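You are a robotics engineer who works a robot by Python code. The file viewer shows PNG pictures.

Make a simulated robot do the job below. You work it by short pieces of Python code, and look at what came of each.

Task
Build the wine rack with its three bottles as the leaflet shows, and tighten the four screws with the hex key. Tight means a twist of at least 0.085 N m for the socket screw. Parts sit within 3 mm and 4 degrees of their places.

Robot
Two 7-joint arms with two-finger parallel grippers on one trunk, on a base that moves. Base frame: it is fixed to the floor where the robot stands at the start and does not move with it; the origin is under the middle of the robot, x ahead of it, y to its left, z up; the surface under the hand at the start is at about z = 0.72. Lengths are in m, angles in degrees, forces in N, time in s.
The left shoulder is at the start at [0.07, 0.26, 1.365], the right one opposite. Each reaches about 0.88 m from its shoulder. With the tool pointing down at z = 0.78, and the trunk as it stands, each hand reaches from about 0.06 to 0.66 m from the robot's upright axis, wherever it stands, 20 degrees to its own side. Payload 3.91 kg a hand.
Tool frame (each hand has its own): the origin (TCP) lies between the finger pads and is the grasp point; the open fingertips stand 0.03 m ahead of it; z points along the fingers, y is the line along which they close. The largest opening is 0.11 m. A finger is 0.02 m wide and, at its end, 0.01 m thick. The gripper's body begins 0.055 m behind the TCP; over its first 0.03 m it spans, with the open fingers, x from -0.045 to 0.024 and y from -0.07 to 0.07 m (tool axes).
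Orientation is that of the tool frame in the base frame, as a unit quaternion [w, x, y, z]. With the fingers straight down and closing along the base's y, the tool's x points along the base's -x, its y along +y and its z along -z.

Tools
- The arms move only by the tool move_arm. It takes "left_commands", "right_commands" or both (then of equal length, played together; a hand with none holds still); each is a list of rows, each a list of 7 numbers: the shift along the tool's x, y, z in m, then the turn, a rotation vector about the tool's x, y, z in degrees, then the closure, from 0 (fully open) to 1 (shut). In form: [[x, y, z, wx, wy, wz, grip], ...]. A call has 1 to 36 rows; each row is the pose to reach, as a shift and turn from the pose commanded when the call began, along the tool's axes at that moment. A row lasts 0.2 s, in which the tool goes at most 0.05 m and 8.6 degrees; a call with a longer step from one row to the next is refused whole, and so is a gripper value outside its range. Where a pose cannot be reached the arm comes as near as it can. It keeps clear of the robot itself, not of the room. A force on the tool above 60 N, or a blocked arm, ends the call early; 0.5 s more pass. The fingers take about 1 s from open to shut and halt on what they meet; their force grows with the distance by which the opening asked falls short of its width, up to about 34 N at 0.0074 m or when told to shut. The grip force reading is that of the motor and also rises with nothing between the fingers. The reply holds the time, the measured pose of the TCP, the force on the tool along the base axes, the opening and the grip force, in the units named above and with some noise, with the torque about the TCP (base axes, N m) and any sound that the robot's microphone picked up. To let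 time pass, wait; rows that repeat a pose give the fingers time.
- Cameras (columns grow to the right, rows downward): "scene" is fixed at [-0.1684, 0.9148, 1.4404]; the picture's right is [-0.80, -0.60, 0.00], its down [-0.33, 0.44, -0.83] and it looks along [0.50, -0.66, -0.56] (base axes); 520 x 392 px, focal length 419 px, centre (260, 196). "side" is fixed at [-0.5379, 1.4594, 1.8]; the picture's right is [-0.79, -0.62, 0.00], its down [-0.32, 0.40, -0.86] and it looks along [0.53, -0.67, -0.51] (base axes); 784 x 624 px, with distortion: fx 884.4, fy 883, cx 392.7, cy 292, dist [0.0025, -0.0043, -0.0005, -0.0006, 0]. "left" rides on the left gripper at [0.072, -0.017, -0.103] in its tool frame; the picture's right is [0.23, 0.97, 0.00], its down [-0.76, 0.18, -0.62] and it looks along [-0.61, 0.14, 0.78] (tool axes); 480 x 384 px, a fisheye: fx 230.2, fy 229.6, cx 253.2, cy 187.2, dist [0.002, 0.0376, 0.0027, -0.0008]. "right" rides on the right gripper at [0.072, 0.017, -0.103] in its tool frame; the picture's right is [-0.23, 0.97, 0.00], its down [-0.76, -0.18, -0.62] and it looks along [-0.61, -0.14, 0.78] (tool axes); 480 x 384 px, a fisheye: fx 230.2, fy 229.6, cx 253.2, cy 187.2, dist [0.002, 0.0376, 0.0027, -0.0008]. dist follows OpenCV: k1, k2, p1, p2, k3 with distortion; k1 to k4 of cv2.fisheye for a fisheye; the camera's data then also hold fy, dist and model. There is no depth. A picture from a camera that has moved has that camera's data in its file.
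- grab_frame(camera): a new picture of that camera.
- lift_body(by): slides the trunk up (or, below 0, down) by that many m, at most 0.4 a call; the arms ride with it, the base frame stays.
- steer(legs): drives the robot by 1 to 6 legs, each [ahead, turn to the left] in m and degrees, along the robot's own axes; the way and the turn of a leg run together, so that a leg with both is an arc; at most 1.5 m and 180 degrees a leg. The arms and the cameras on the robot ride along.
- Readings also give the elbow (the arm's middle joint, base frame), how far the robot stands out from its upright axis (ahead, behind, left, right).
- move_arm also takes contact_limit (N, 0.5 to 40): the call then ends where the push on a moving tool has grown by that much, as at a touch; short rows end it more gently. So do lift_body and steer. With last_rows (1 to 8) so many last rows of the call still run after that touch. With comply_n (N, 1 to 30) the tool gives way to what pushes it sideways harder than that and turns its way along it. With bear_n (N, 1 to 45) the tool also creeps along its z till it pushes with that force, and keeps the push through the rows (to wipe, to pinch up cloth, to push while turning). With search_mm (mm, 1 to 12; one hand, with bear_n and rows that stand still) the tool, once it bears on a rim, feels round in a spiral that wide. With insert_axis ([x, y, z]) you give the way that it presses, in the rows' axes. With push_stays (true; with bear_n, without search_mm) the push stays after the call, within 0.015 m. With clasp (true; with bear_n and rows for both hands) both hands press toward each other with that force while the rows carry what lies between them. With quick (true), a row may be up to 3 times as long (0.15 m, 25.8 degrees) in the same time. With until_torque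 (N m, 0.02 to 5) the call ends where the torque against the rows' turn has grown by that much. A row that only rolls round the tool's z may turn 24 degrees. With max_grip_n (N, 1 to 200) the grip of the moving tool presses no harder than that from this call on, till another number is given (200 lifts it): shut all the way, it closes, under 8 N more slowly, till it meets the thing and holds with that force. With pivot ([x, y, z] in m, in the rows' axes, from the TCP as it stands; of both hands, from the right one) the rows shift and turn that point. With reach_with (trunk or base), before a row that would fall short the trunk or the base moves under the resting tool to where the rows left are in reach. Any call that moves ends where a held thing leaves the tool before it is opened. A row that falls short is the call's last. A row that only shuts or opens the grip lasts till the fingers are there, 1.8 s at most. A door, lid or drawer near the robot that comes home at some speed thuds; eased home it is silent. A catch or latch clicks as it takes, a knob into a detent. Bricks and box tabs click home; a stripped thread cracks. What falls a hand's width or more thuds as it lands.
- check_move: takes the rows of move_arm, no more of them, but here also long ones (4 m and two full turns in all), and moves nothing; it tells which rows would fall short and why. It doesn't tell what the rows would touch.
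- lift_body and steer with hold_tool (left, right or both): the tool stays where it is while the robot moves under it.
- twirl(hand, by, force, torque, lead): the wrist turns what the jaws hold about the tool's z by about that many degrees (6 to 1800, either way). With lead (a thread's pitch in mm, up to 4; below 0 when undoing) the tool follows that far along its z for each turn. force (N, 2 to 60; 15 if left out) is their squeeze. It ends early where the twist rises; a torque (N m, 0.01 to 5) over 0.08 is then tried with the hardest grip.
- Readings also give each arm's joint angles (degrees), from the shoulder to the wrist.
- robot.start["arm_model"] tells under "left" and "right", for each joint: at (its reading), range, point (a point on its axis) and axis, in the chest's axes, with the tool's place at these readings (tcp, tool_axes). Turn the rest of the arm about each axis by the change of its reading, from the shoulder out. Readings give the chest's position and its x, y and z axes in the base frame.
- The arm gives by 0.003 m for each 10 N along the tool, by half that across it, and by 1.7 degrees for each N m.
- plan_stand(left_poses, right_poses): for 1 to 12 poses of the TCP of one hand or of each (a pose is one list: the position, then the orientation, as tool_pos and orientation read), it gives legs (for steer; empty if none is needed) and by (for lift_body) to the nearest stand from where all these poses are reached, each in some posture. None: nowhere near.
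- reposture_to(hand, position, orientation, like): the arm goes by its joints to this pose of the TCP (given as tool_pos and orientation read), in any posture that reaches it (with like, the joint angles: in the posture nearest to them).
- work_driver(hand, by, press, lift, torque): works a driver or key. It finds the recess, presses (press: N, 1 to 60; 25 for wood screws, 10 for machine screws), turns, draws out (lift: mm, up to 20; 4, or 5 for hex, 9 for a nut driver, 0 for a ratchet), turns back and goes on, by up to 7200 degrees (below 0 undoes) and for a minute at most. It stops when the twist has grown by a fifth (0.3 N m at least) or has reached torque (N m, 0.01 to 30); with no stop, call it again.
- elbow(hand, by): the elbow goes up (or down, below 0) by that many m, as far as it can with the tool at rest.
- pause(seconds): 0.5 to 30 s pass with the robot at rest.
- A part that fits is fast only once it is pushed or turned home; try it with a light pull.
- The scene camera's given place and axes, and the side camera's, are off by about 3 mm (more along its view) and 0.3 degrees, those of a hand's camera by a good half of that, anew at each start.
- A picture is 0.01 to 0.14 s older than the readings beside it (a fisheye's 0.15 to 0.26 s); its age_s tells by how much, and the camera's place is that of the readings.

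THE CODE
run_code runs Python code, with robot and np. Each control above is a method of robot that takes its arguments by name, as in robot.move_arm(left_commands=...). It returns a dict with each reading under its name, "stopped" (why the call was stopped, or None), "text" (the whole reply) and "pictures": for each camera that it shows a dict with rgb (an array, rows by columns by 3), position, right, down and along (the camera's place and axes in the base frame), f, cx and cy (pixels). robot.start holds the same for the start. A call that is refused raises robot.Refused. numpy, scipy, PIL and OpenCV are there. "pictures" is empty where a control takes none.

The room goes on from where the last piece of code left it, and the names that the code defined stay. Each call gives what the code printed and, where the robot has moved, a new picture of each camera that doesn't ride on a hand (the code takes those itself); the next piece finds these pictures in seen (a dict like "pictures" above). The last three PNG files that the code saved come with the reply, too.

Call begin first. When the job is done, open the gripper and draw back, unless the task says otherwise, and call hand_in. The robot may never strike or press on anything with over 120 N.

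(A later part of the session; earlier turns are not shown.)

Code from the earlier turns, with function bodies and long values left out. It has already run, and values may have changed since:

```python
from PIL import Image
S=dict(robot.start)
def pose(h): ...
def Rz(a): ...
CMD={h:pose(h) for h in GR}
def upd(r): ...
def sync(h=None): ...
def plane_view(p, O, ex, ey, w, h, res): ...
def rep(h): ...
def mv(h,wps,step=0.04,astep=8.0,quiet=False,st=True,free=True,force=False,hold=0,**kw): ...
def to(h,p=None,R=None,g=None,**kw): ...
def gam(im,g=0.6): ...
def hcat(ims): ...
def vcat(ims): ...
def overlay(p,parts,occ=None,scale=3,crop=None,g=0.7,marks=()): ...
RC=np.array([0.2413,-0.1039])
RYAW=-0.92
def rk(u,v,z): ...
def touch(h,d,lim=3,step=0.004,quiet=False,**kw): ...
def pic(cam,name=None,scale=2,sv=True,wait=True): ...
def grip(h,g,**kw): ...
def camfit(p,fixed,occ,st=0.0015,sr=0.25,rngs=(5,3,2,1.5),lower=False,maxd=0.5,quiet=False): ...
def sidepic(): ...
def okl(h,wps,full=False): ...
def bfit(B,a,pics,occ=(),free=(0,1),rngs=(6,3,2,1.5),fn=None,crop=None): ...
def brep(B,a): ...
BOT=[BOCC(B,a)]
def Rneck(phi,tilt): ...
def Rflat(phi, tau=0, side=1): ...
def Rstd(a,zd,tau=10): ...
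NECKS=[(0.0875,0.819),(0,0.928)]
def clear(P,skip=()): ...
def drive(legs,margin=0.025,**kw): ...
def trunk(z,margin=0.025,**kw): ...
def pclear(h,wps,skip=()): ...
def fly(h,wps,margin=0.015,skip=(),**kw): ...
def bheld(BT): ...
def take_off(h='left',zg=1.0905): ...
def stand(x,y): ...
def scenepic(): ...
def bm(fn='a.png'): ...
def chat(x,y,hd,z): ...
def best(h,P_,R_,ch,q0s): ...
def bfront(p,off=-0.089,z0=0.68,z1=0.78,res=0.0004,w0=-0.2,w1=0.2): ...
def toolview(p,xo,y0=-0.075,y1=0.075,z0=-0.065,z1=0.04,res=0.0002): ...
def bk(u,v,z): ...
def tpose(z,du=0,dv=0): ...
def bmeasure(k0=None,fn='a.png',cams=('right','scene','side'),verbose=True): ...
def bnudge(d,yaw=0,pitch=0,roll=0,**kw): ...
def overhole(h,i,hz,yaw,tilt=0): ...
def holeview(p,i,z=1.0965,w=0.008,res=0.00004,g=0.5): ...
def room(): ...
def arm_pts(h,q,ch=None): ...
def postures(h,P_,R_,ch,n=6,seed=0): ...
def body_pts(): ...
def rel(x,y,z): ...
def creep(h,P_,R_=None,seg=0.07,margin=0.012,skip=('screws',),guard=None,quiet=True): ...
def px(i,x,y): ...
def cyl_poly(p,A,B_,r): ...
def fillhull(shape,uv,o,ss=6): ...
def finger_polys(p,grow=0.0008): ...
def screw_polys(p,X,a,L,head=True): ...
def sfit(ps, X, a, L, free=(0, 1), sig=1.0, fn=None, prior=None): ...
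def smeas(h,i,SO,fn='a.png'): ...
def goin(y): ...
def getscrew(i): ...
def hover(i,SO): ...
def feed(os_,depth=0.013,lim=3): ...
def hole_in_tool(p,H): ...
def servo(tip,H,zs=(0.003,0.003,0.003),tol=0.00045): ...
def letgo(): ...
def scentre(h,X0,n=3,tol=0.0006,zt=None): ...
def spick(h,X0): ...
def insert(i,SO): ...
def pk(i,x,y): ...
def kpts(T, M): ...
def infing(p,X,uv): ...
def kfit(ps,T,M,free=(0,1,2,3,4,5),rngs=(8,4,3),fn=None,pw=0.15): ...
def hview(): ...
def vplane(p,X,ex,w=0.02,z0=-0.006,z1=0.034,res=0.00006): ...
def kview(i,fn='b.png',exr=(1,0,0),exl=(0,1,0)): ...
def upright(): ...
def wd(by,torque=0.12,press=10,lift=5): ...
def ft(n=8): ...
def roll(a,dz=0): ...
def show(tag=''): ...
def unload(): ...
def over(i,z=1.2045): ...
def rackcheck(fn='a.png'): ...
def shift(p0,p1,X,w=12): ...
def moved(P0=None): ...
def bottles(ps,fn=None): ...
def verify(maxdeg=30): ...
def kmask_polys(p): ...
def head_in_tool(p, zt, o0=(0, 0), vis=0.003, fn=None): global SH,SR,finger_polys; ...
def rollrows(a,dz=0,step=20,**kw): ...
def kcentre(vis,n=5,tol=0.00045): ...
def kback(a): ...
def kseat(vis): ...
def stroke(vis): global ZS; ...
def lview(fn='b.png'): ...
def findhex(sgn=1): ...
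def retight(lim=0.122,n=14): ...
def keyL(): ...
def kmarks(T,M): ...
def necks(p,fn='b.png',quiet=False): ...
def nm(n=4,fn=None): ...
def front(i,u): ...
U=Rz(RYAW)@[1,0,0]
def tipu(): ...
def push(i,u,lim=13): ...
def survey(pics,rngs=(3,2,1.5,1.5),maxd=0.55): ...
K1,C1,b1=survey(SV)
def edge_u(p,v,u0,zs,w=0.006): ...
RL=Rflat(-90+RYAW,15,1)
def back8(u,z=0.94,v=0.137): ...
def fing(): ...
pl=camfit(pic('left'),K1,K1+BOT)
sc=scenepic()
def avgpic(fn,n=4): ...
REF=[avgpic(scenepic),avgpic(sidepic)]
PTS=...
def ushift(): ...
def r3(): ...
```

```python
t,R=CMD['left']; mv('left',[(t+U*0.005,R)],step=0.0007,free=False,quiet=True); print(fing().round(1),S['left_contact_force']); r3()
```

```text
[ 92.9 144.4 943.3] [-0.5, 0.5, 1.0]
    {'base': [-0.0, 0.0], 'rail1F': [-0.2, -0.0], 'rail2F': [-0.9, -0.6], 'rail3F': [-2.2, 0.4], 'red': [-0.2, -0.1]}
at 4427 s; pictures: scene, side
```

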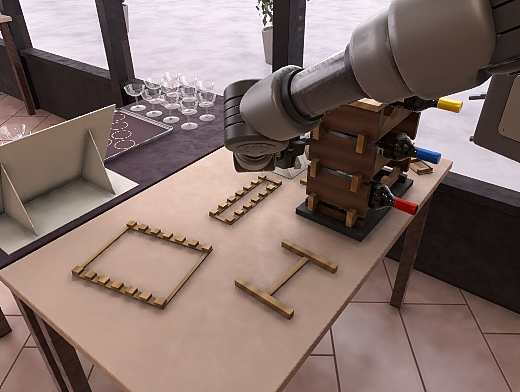

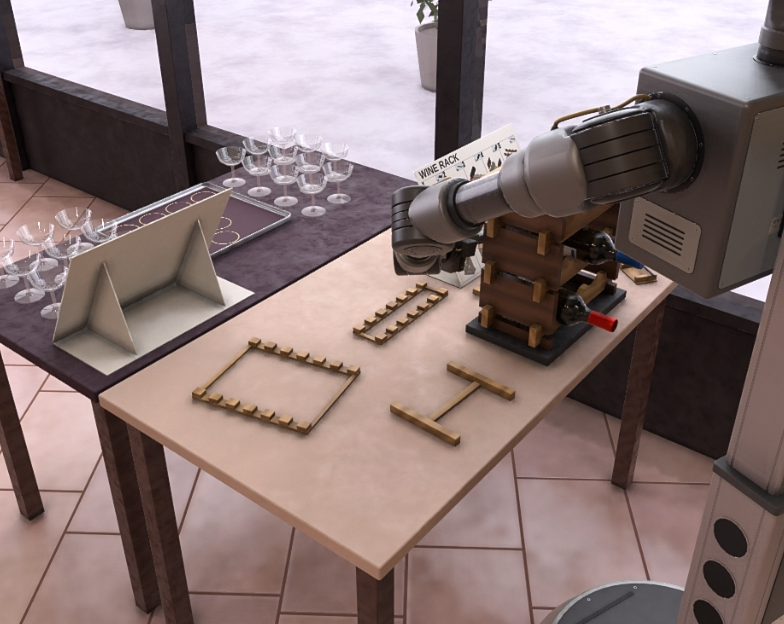

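```python
sync('left'); to('left',back8(0.112),RL,step=0.003); r3()
to('left',back8(0.12,v=0.19),RL,step=0.008); creep('left',[0.37,0.19,0.97],RL,margin=0.02); grip('left',0.0)
SV3=[pic('left')]
for P_,R_ in [([0.27,0.16,0.93],Rflat(-65,10,1)),([0.17,0.19,0.93],Rflat(-55,10,1)),([0.04,0.15,0.95],Rflat(-58,15,1))]:
    print(okl('left',[(P_,R_)])); creep('left',P_,R_,margin=0.03); SV3.append(pic('left'))
SV3.append(pic('right')); print(clear(body_pts()))
for P_,R_ in [([0.06,-0.375,0.95],Rflat(38,20,-1)),([0.14,-0.39,0.95],Rflat(45,25,-1)),([-0.08,-0.2,0.97],Rflat(-10,12,-1))]:
    print(pclear('right',[(P_,R_)]),okl('right',[(P_,R_)]))
```

```text
l [0.3672 0.0599 0.946 ] rpy [ 75.3    0.13 179.09] F [0.4, 0.2, -0.5] T [-0.03, 0.04, 0.02] gap 0.0 gf 23.9 q [58, 14, -109, 41, 20, 37, -15] 
    {'base': [-0.1, 0.1], 'rail1F': [-0.1, -0.4], 'rail2F': [-1.0, -0.5], 'rail3F': [-2.1, 0.4], 'red': [-0.2, -0.0]}
l [0.3775 0.1129 0.9469] rpy [ 75.3    0.13 179.09] F [0.1, -1.5, 0.1] T [-0.01, 0.01, 0.04] gap 0.0 gf 23.8 q [58, 20, -109, 46, 21, 38, -16] 
  at [0.37 0.19 0.97] pred (0.091, 'rack') arm (0.211, 'rack') elbow [0.2115, 0.5538, 1.2143]
l [0.3685 0.1912 0.9718] rpy [ 75.05   0.06 179.18] F [0.1, 0.8, 0.0] T [-0.03, -0.01, 0.0] gap 0.1101 gf 0.1 q [62, 34, -112, 63, 22, 36, -18] 
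4 rows: every row is in reach
  at [0.27 0.16 0.93] pred (0.048, 'rack') arm (0.166, 'rack') elbow [0.1589, 0.5642, 1.1362]
3 rows: every row is in reach
  at [0.17 0.19 0.93] pred (0.079, 'rack') arm (0.178, 'stand') elbow [0.1066, 0.5878, 1.0973]
3 rows: every row is in reach
  at [0.04 0.15 0.95] pred (0.093, 'rack') arm (0.221, 'rack') elbow [0.0446, 0.5556, 1.0434]
(0.092, 'rack')
(0.079, 'rack') 4 rows: every row is in reach
(0.055, 'rack') 5 rows: every row is in reach
(0.056, 'neck') 3 rows: every row is in reach
at 4457 s; pictures: scene, side
```

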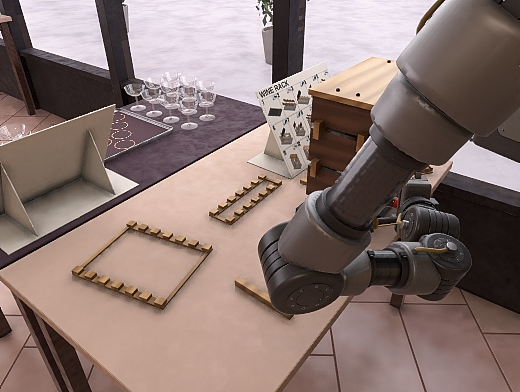

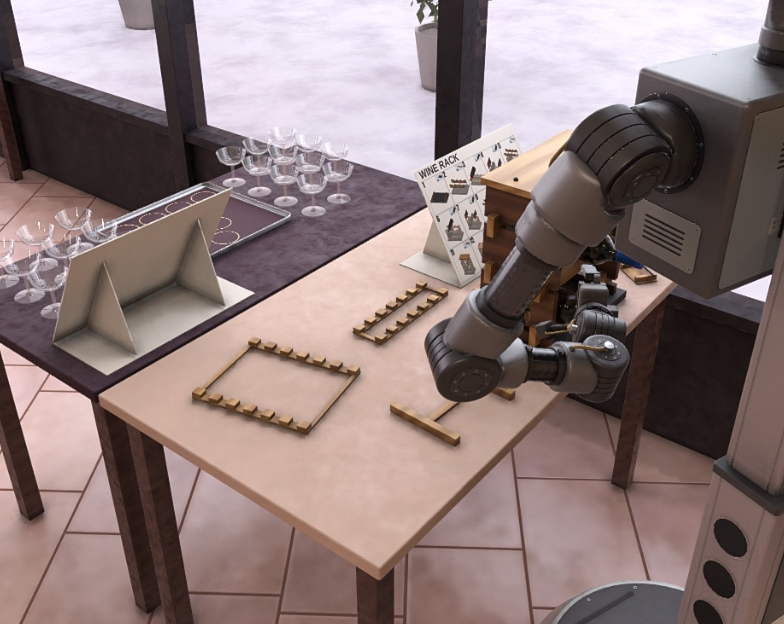

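```python
for P_,R_ in [([0.05,-0.36,0.95],Rflat(40,20,-1)),([0.13,-0.385,0.95],Rflat(42,25,-1))]:
    print(okl('right',[(P_,R_)])); creep('right',P_,R_,margin=0.03); SV3.append(pic('right')); print(clear(body_pts()),S['right_elbow'])
for P_,R_ in [([-0.02,-0.34,0.96],Rflat(10,15,-1)),([-0.09,-0.2,0.97],Rflat(-15,12,-1))]:
    print(okl('right',[(P_,R_)])); creep('right',P_,R_,margin=0.03); SV3.append(pic('right'))
K2,C2,b2=survey(SV3)
hcat([overlay(C2[i],K2,K2+BOT,scale=1.9) for i in (5,6)]).save('a.png')
for i in (3,5): necks(C2[i],'b.png' if i==3 else 'c.png')
```

```text
5 rows: every row is in reach
  at [ 0.05 -0.36  0.95] pred (0.074, 'rack') arm (0.213, 'wall') elbow [-0.2717, -0.3646, 1.2336]
(0.076, 'rack') [-0.2717, -0.3646, 1.2336]
2 rows: every row is in reach
  at [ 0.13  -0.385  0.95 ] pred (0.065, 'rack') arm (0.178, 'rack') elbow [-0.1856, -0.3395, 1.2158]
(0.065, 'rack') [-0.1856, -0.3395, 1.2158]
4 rows: every row is in reach
  at [-0.02 -0.34  0.96] pred (0.122, 'neck') arm (0.206, 'neck') elbow [-0.359, -0.3647, 1.2548]
4 rows: every row is in reach
  at [-0.09 -0.2   0.97] pred (0.083, 'neck') arm (0.215, 'neck') elbow [-0.4125, -0.303, 1.1635]
base u v z mm, yaw [-2.   -0.24  0.3   0.03] n 5989 med 0.22
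 2 rail    at [ 60.   0. 799.]  off [-0.4 -0.1 -0.7] |0.8| yaw 0.08
 3 rail    at [-60.  -0. 799.]  off [ 1.  -0.4 -0.2] |1.1| yaw -0.01
 4 panel   at [  0. 145. 879.]  off [ 0.1 -1.7 -1.7] |2.4| yaw 0.42
 5 panel   at [  -0. -145.  879.]  off [ 0.3  0.2 -0.7] |0.7| yaw 0.11
 6 rail    at [ 60.   0. 909.]  off [-0.  -0.1 -1.1] |1.1| yaw 0.21
 7 rail    at [-60.  -0. 909.]  off [ 1.1 -0.9 -0.6] |1.5| yaw 0.09
 8 panel   at [  0. 145. 988.]  off [ 0.1 -2.  -1.7] |2.6| yaw 0.43
 9 panel   at [  -0. -145.  988.]  off [ 1.2  0.2 -0.5] |1.3| yaw 0.24
10 rail    at [  60.    0. 1018.]  off [ 0.9  0.1 -1.1] |1.4| yaw 0.22
11 rail    at [ -60.   -0. 1018.]  off [ 1.5 -1.1 -1. ] |2.1| yaw 0.19
12 tpanel  at [  -0. -145. 1082.]  off [ 1.1 -0.4 -1. ] |1.5| yaw -0.29
13 tpanel  at [   0.  145. 1082.]  off [ 0.7 -2.6 -0.6] |2.8| yaw 0.32
14 board   at [   0.    0. 1096.]  off [ 0.9 -1.4 -2.4] |2.9| yaw 0.23
tips [np.float64(-199.0), np.float64(-201.9), np.float64(-200.3)] foil edges [np.float64(-143.8), np.float64(-147.1), np.float64(-146.3)] camera u -0.201
tips [np.float64(-197.5), np.float64(-199.5), np.float64(-182.6)] foil edges [np.float64(-143.8), np.float64(-145.9), np.float64(-142.8)] camera u -0.218
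at 4475 s; pictures: scene, side, a.png, b.png, c.png
```

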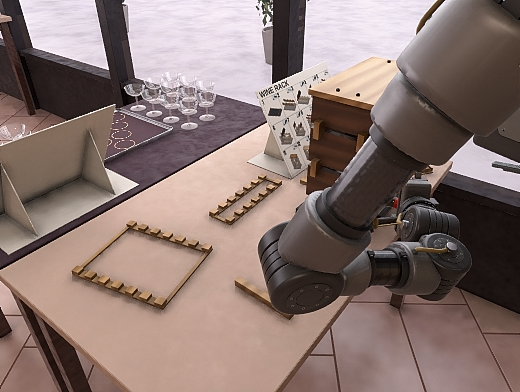

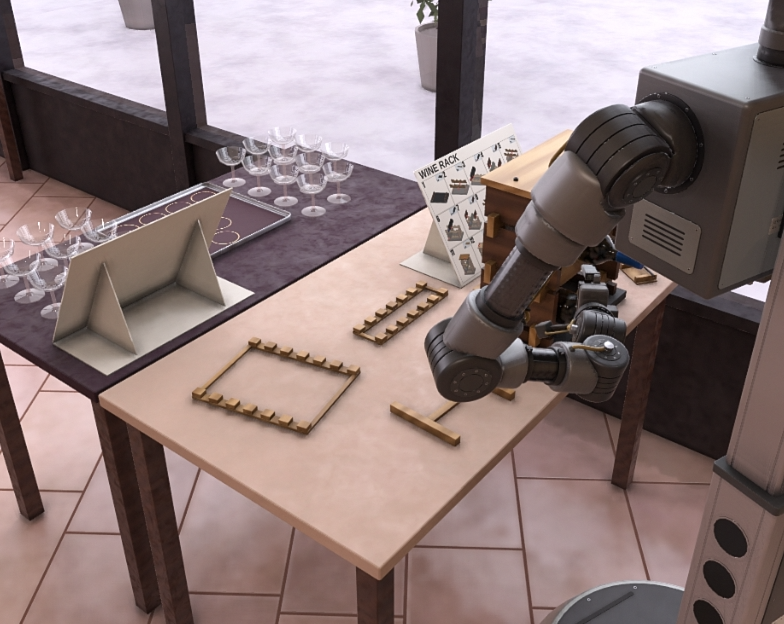

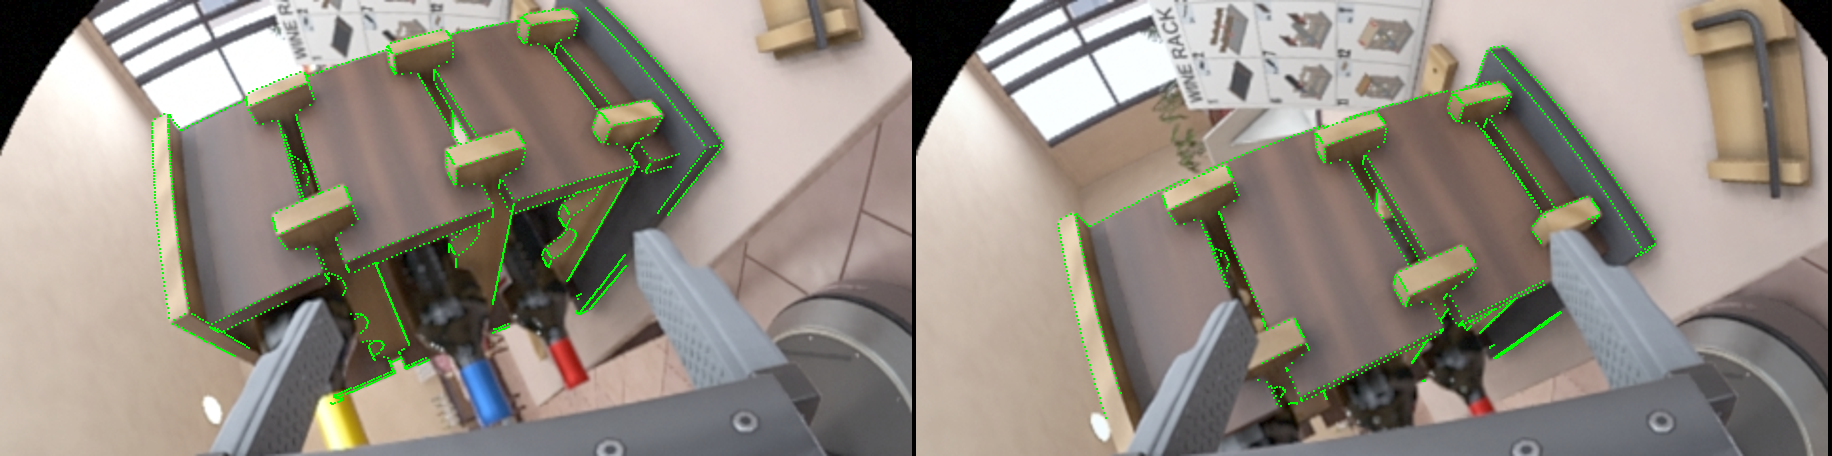

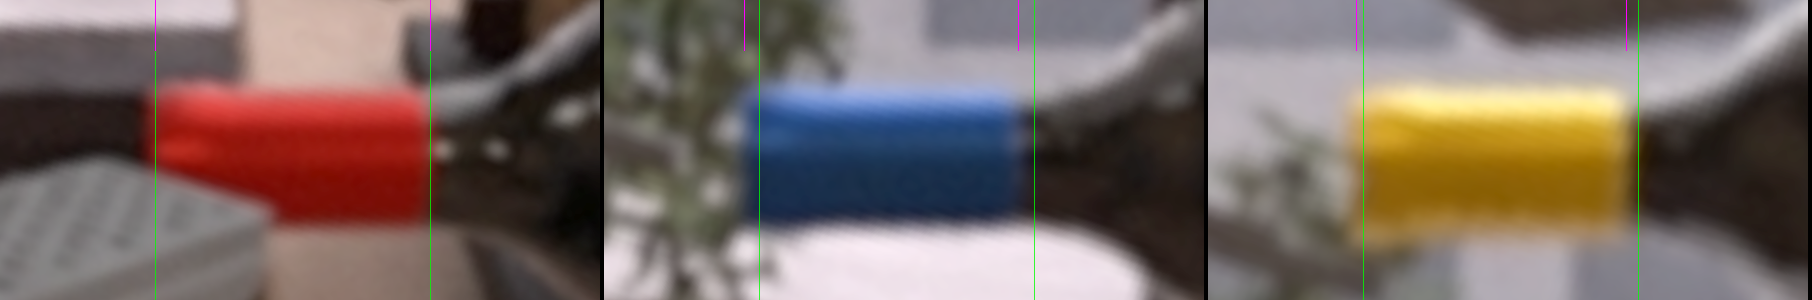

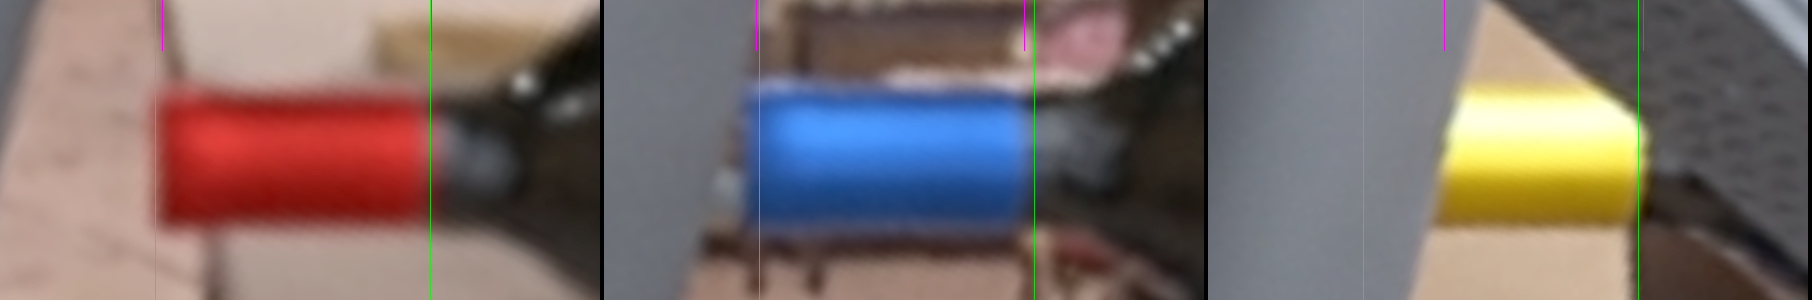

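```python
drive([[-0.11,0]]); sync(); print(clear(body_pts()))
W=[([-0.12,-0.16,0.99],Rflat(-5,10,-1)),([-0.09,-0.12,1.02],Rneck(0,88))]
print(pclear('right',W),okl('right',W,True))
fly('right',W,margin=0.04,step=0.02); SV4=[pic('right')]
for P_,R_ in [([-0.07,-0.03,1.0],Rneck(0,92)),([-0.07,-0.03,0.90],Rneck(0,90)),([-0.07,-0.20,0.90],Rneck(0,90)),([-0.07,-0.21,1.0],Rneck(0,92))]:
    r_=okl('right',[(P_,R_)]); print(r_)
    if 'short' in r_: continue
    creep('right',P_,R_,margin=0.04); SV4.append(pic('right'))
print(len(SV4)); vcat([hcat([overlay(camfit(p,K2,K2+BOT,quiet=True),K2,K2+BOT,scale=1.9) for p in SV4[i:i+2]]) for i in (1,3) if i<len(SV4)]).save('a.png')
```

```text
clearance (0.089, 'neck') base [-0.3718, 0.286, -19.8] chest [-0.3702, 0.2891, 1.3794] None []
(0.181, 'neck')
(0.094, 'neck') 13 rows: every row is in reach
r [-0.0883 -0.1202  1.0189] rpy [  0.    88.22 180.  ] F [-0.4, -0.4, -0.2] T [0.0, 0.01, -0.01] gap 0.1102 gf 0.0 q [8, 58, -83, 119, 62, -2, -148] 
2 rows: every row is in reach
  at [-0.07 -0.03  1.  ] pred (0.093, 'neck') arm (0.215, 'neck') elbow [-0.4381, -0.2159, 1.0889]
3 rows: every row is in reach
  at [-0.07 -0.03  0.9 ] pred (0.076, 'neck') arm (0.21, 'neck') elbow [-0.4325, -0.1773, 1.0616]
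4 rows: every row is in reach
  at [-0.07 -0.2   0.9 ] pred (0.079, 'neck') arm (0.217, 'neck') elbow [-0.4399, -0.2459, 1.1122]
3 rows: every row is in reach
  at [-0.07 -0.21  1.  ] pred (0.08, 'neck') arm (0.2, 'neck') elbow [-0.4556, -0.2933, 1.1764]
5
at 4503 s; pictures: scene, side, a.png
```

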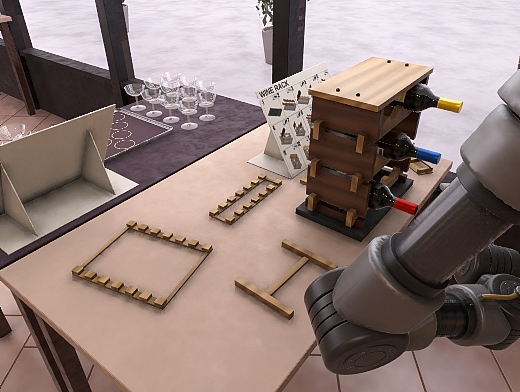

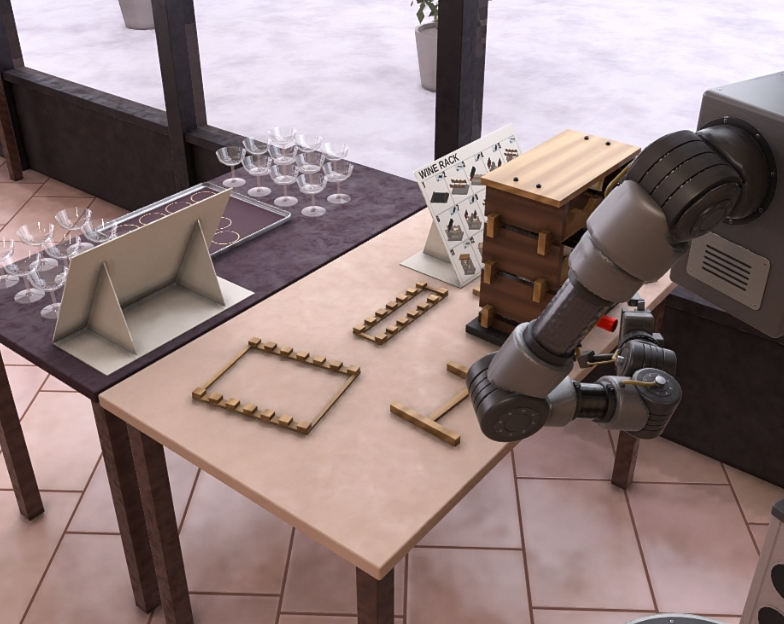

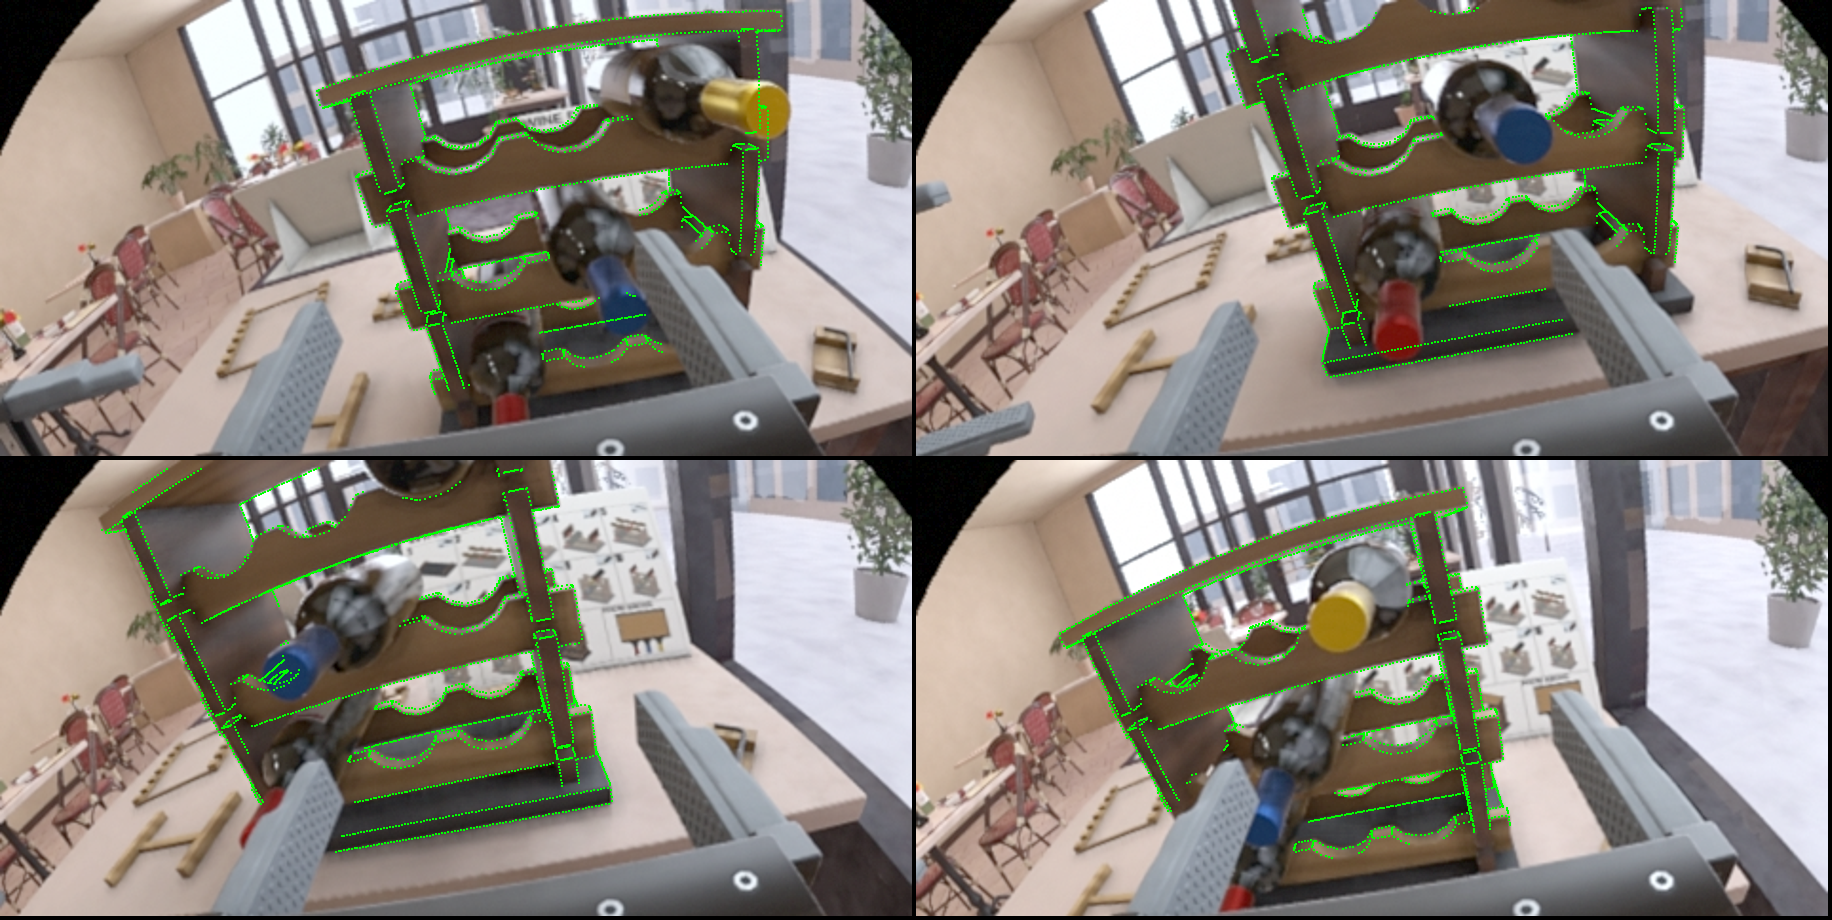

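```python
K3,C3,b3=survey(SV3+SV4)
print('front views only'); K4,C4,b4=survey(SV4+[SV3[8],SV3[3]])
```

```text
base u v z mm, yaw [-1.79 -0.06 -0.08 -0.  ] n 10864 med 0.24
 2 rail    at [ 60.   0. 799.]  off [-0.3 -0.3 -0.5] |0.7| yaw 0.13
 3 rail    at [-60.  -0. 799.]  off [ 1.1 -0.5 -0.2] |1.3| yaw -0.03
 4 panel   at [  0. 145. 879.]  off [-0.1 -1.2 -1.3] |1.7| yaw -0.01
 5 panel   at [  -0. -145.  879.]  off [ 0.3 -0.  -0.7] |0.8| yaw 0.03
 6 rail    at [ 60.   0. 909.]  off [-0.1 -0.3 -0.9] |1.0| yaw 0.27
 7 rail    at [-60.  -0. 909.]  off [ 1.1 -1.  -0.5] |1.5| yaw 0.10
 8 panel   at [  0. 145. 988.]  off [-0.2 -1.4 -1.2] |1.9| yaw -0.18
 9 panel   at [  -0. -145.  988.]  off [ 1.  -0.3 -0.4] |1.1| yaw 0.06
10 rail    at [  60.    0. 1018.]  off [ 0.7 -0.2 -1. ] |1.2| yaw 0.28
11 rail    at [ -60.   -0. 1018.]  off [ 1.5 -1.1 -0.8] |2.1| yaw 0.19
12 tpanel  at [  -0. -145. 1082.]  off [ 0.8 -0.8 -1. ] |1.6| yaw -0.34
13 tpanel  at [   0.  145. 1082.]  off [ 0.2 -1.8 -1.4] |2.3| yaw -0.34
14 board   at [   0.    0. 1096.]  off [ 1.  -1.5 -2. ] |2.7| yaw 0.24
front views only
base u v z mm, yaw [-0.97  0.66 -1.01 -0.01] n 6227 med 0.24
 2 rail    at [ 60.   0. 799.]  off [ 1.2 -0.4 -0.6] |1.4| yaw -0.28
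 3 rail    at [-60.  -0. 799.]  off [ 0.2 -0.7  0.5] |0.9| yaw 0.05
 4 panel   at [  0. 145. 879.]  off [-1.1 -1.6 -0.3] |2.0| yaw -0.21
 5 panel   at [  -0. -145.  879.]  off [-0.4 -0.3 -0.4] |0.7| yaw 0.02
 6 rail    at [ 60.   0. 909.]  off [ 2.  -0.8 -1.2] |2.5| yaw 0.05
 7 rail    at [-60.  -0. 909.]  off [-0.  -1.2  0.3] |1.2| yaw 0.04
 8 panel   at [  0. 145. 988.]  off [-1.2 -1.8  0.4] |2.2| yaw -0.27
 9 panel   at [  -0. -145.  988.]  off [ 0.1 -0.9  0. ] |0.9| yaw -0.08
10 rail    at [  60.    0. 1018.]  off [ 0.8 -0.7 -1.5] |1.8| yaw -0.41
11 rail    at [ -60.   -0. 1018.]  off [ 0.4 -1.4  0.1] |1.4| yaw 0.04
12 tpanel  at [  -0. -145. 1082.]  off [-1.1 -0.7 -0.2] |1.3| yaw -0.11
13 tpanel  at [   0.  145. 1082.]  off [-0.7 -2.2 -0.4] |2.3| yaw -0.34
14 board   at [   0.    0. 1096.]  off [ 0.8 -1.9 -0.9] |2.3| yaw 0.32
at 4503 s; pictures: none, as the robot has not moved
```

```python
for i,(v,z) in enumerate(NECKS):
    B_,a_=bfit(rk(0.0975,v,z),Rz(RYAW)@[-1,0,0],C3,K3,free=(0,1,2,3,4),rngs=(3,2,1.5)); brep(B_,a_)
print('base at',b3.round(2))
for i in (3,5): necks(C3[i],None)
hcat([gam(Image.fromarray(plane_view(C3[0],rk(0.04,v,z+0.05),U,[0,0,-1],0.09,0.10,0.0002)),0.7) for v,z in NECKS]).save('a.png'); print((C3[0]['position']-np.r_[RC,0])@U)
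```

```text
bottle [ 0.3425 -0.0212  0.8242] [-0.999   0.0303 -0.0322] r 0.0360 n 537 med 0.36
  rack frame: bottom u 0.0999 tip u -0.1980 | at the middle v 0.0858 z 0.8210 | yaw -0.82 pitch -1.84
bottle [ 0.3373 -0.1074  0.9264] [-0.9998  0.0179  0.0004] r 0.0360 n 953 med 0.61
  rack frame: bottom u 0.0961 tip u -0.2019 | at the middle v -0.0018 z 0.9265 | yaw -0.11 pitch 0.02
bottle [ 0.3377 -0.1924  1.036 ] [-1.      0.0087  0.0046] r 0.0360 n 733 med 0.50
  rack frame: bottom u 0.0978 tip u -0.2002 | at the middle v -0.0877 z 1.0364 | yaw 0.42 pitch 0.26
base at [-1.79 -0.06 -0.08 -0.  ]
tips [np.float64(-198.7), np.float64(-201.7), np.float64(-200.3)] foil edges [np.float64(-143.5), np.float64(-146.8), np.float64(-146.1)] camera u -0.200
tips [np.float64(-196.9), np.float64(-199.1), np.float64(-182.5)] foil edges [np.float64(-143.0), np.float64(-145.3), np.float64(-142.7)] camera u -0.218
0.19330266985664898
at 4503 s; pictures: a.png
```

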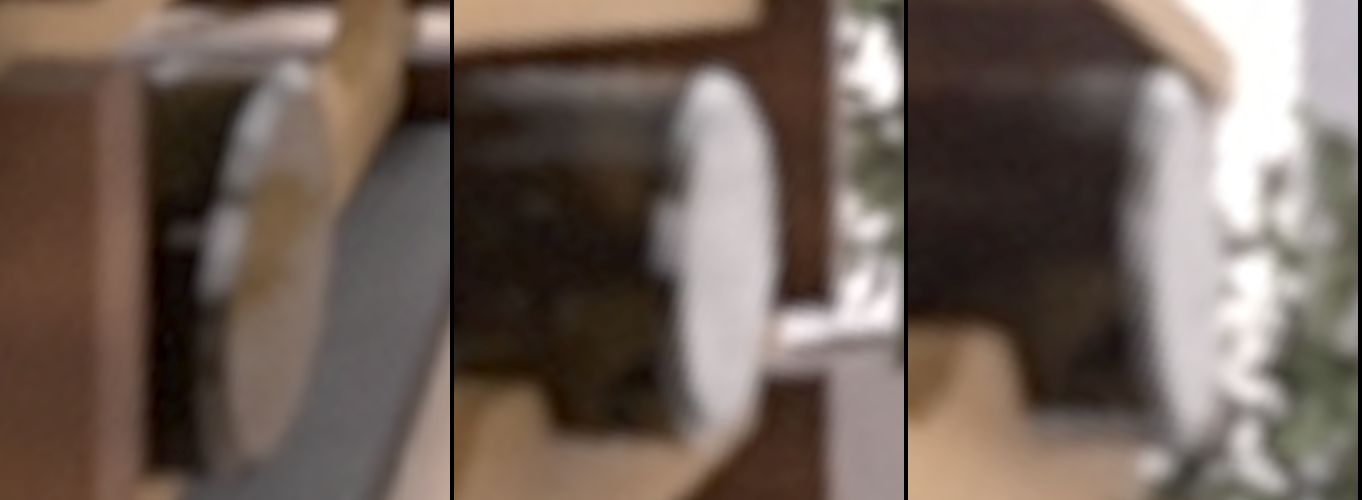

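```python
for h,P_,R_ in [('right',[-0.14,-0.27,0.98],Rneck(0,70)),('left',[-0.12,0.17,0.88],Rflat(-60,35,1))]:
    r_=okl(h,[(P_,R_)]); print(h,r_,pclear(h,[(P_,R_)]))
    if 'short' not in r_: creep(h,P_,R_,margin=0.04)
upd(robot.pause(seconds=5)); rep('left'); rep('right'); print(clear(body_pts()))
st=robot.start['pictures']; sc=robot.grab_frame(camera='scene')['pictures']['scene']; sd=robot.grab_frame(camera='side')['pictures']['side']
hcat([Image.fromarray(st['side']['rgb']),Image.fromarray(sd['rgb'])]).save('a.png')
hcat([Image.fromarray(st['scene']['rgb']).resize((900,678),Image.BICUBIC),Image.fromarray(sc['rgb']).resize((900,678),Image.BICUBIC)]).save('b.png')
```

```text
right 3 rows: every row is in reach (0.092, 'neck')
  at [-0.14 -0.27  0.98] pred (0.154, 'neck') arm (0.27, 'neck') elbow [-0.4924, -0.3294, 1.2744]
left 3 rows: every row is in reach (0.188, 'neck')
  at [-0.12  0.17  0.88] pred (0.188, 'neck') arm (0.283, 'table') elbow [-0.0836, 0.5572, 1.0261]
l [-0.1203  0.1708  0.8776] rpy [  54.9     0.06 -149.92] F [-0.3, 0.0, 0.6] T [-0.01, -0.02, 0.0] gap 0.1101 gf 0.1 q [19, 18, -111, 108, 63, -43, -79] 
r [-0.1394 -0.2714  0.9806] rpy [  -0.08   70.05 -179.92] F [-1.0, 0.4, -0.4] T [0.03, -0.01, 0.0] gap 0.1102 gf 0.1 q [12, 78, -82, 108, 45, -1, -120] 
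(0.153, 'neck')
at 4515 s; pictures: scene, side, a.png, b.png
```

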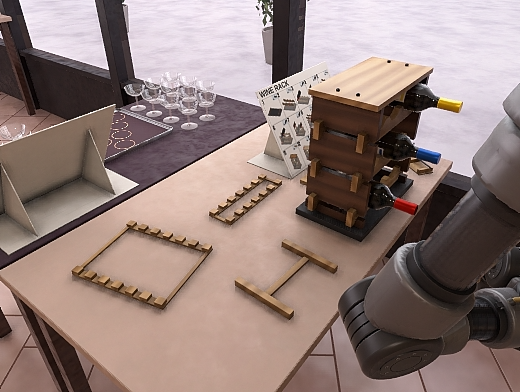

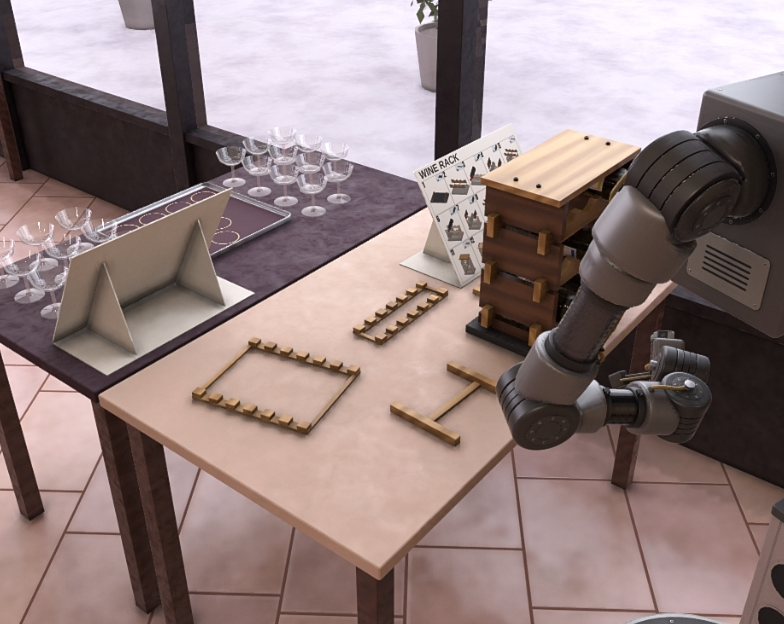

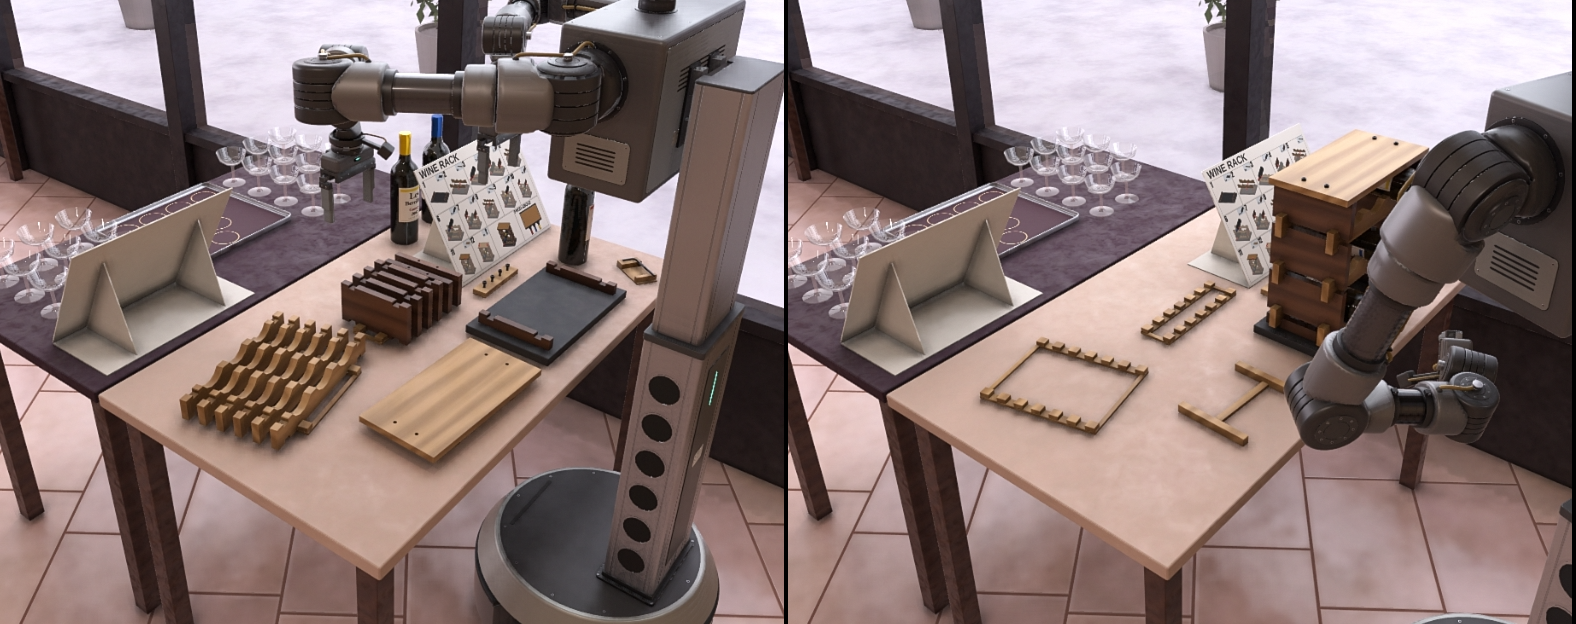

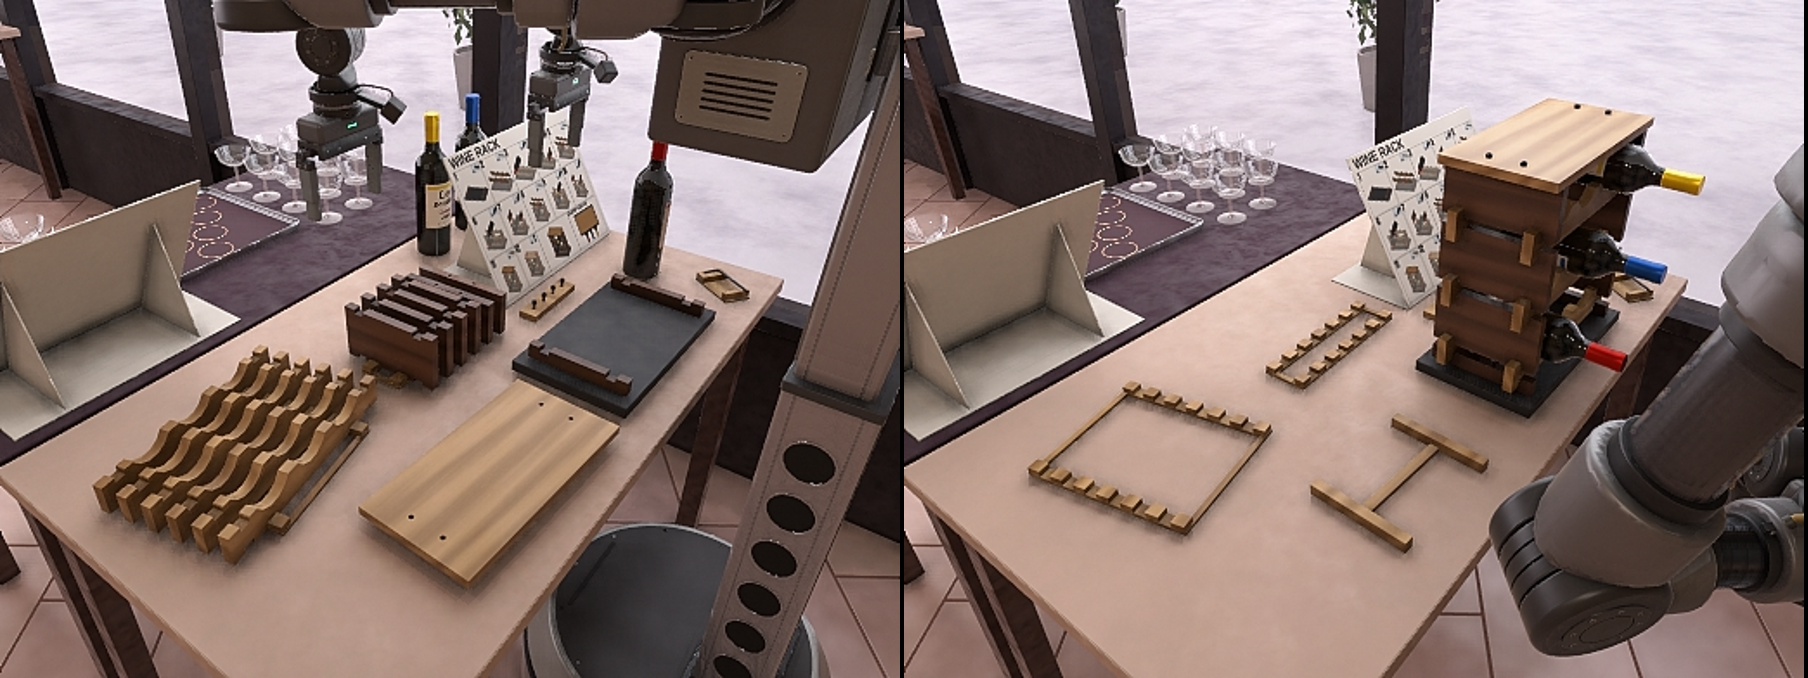

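Request:
hand_in()

```text
Handed in.
```

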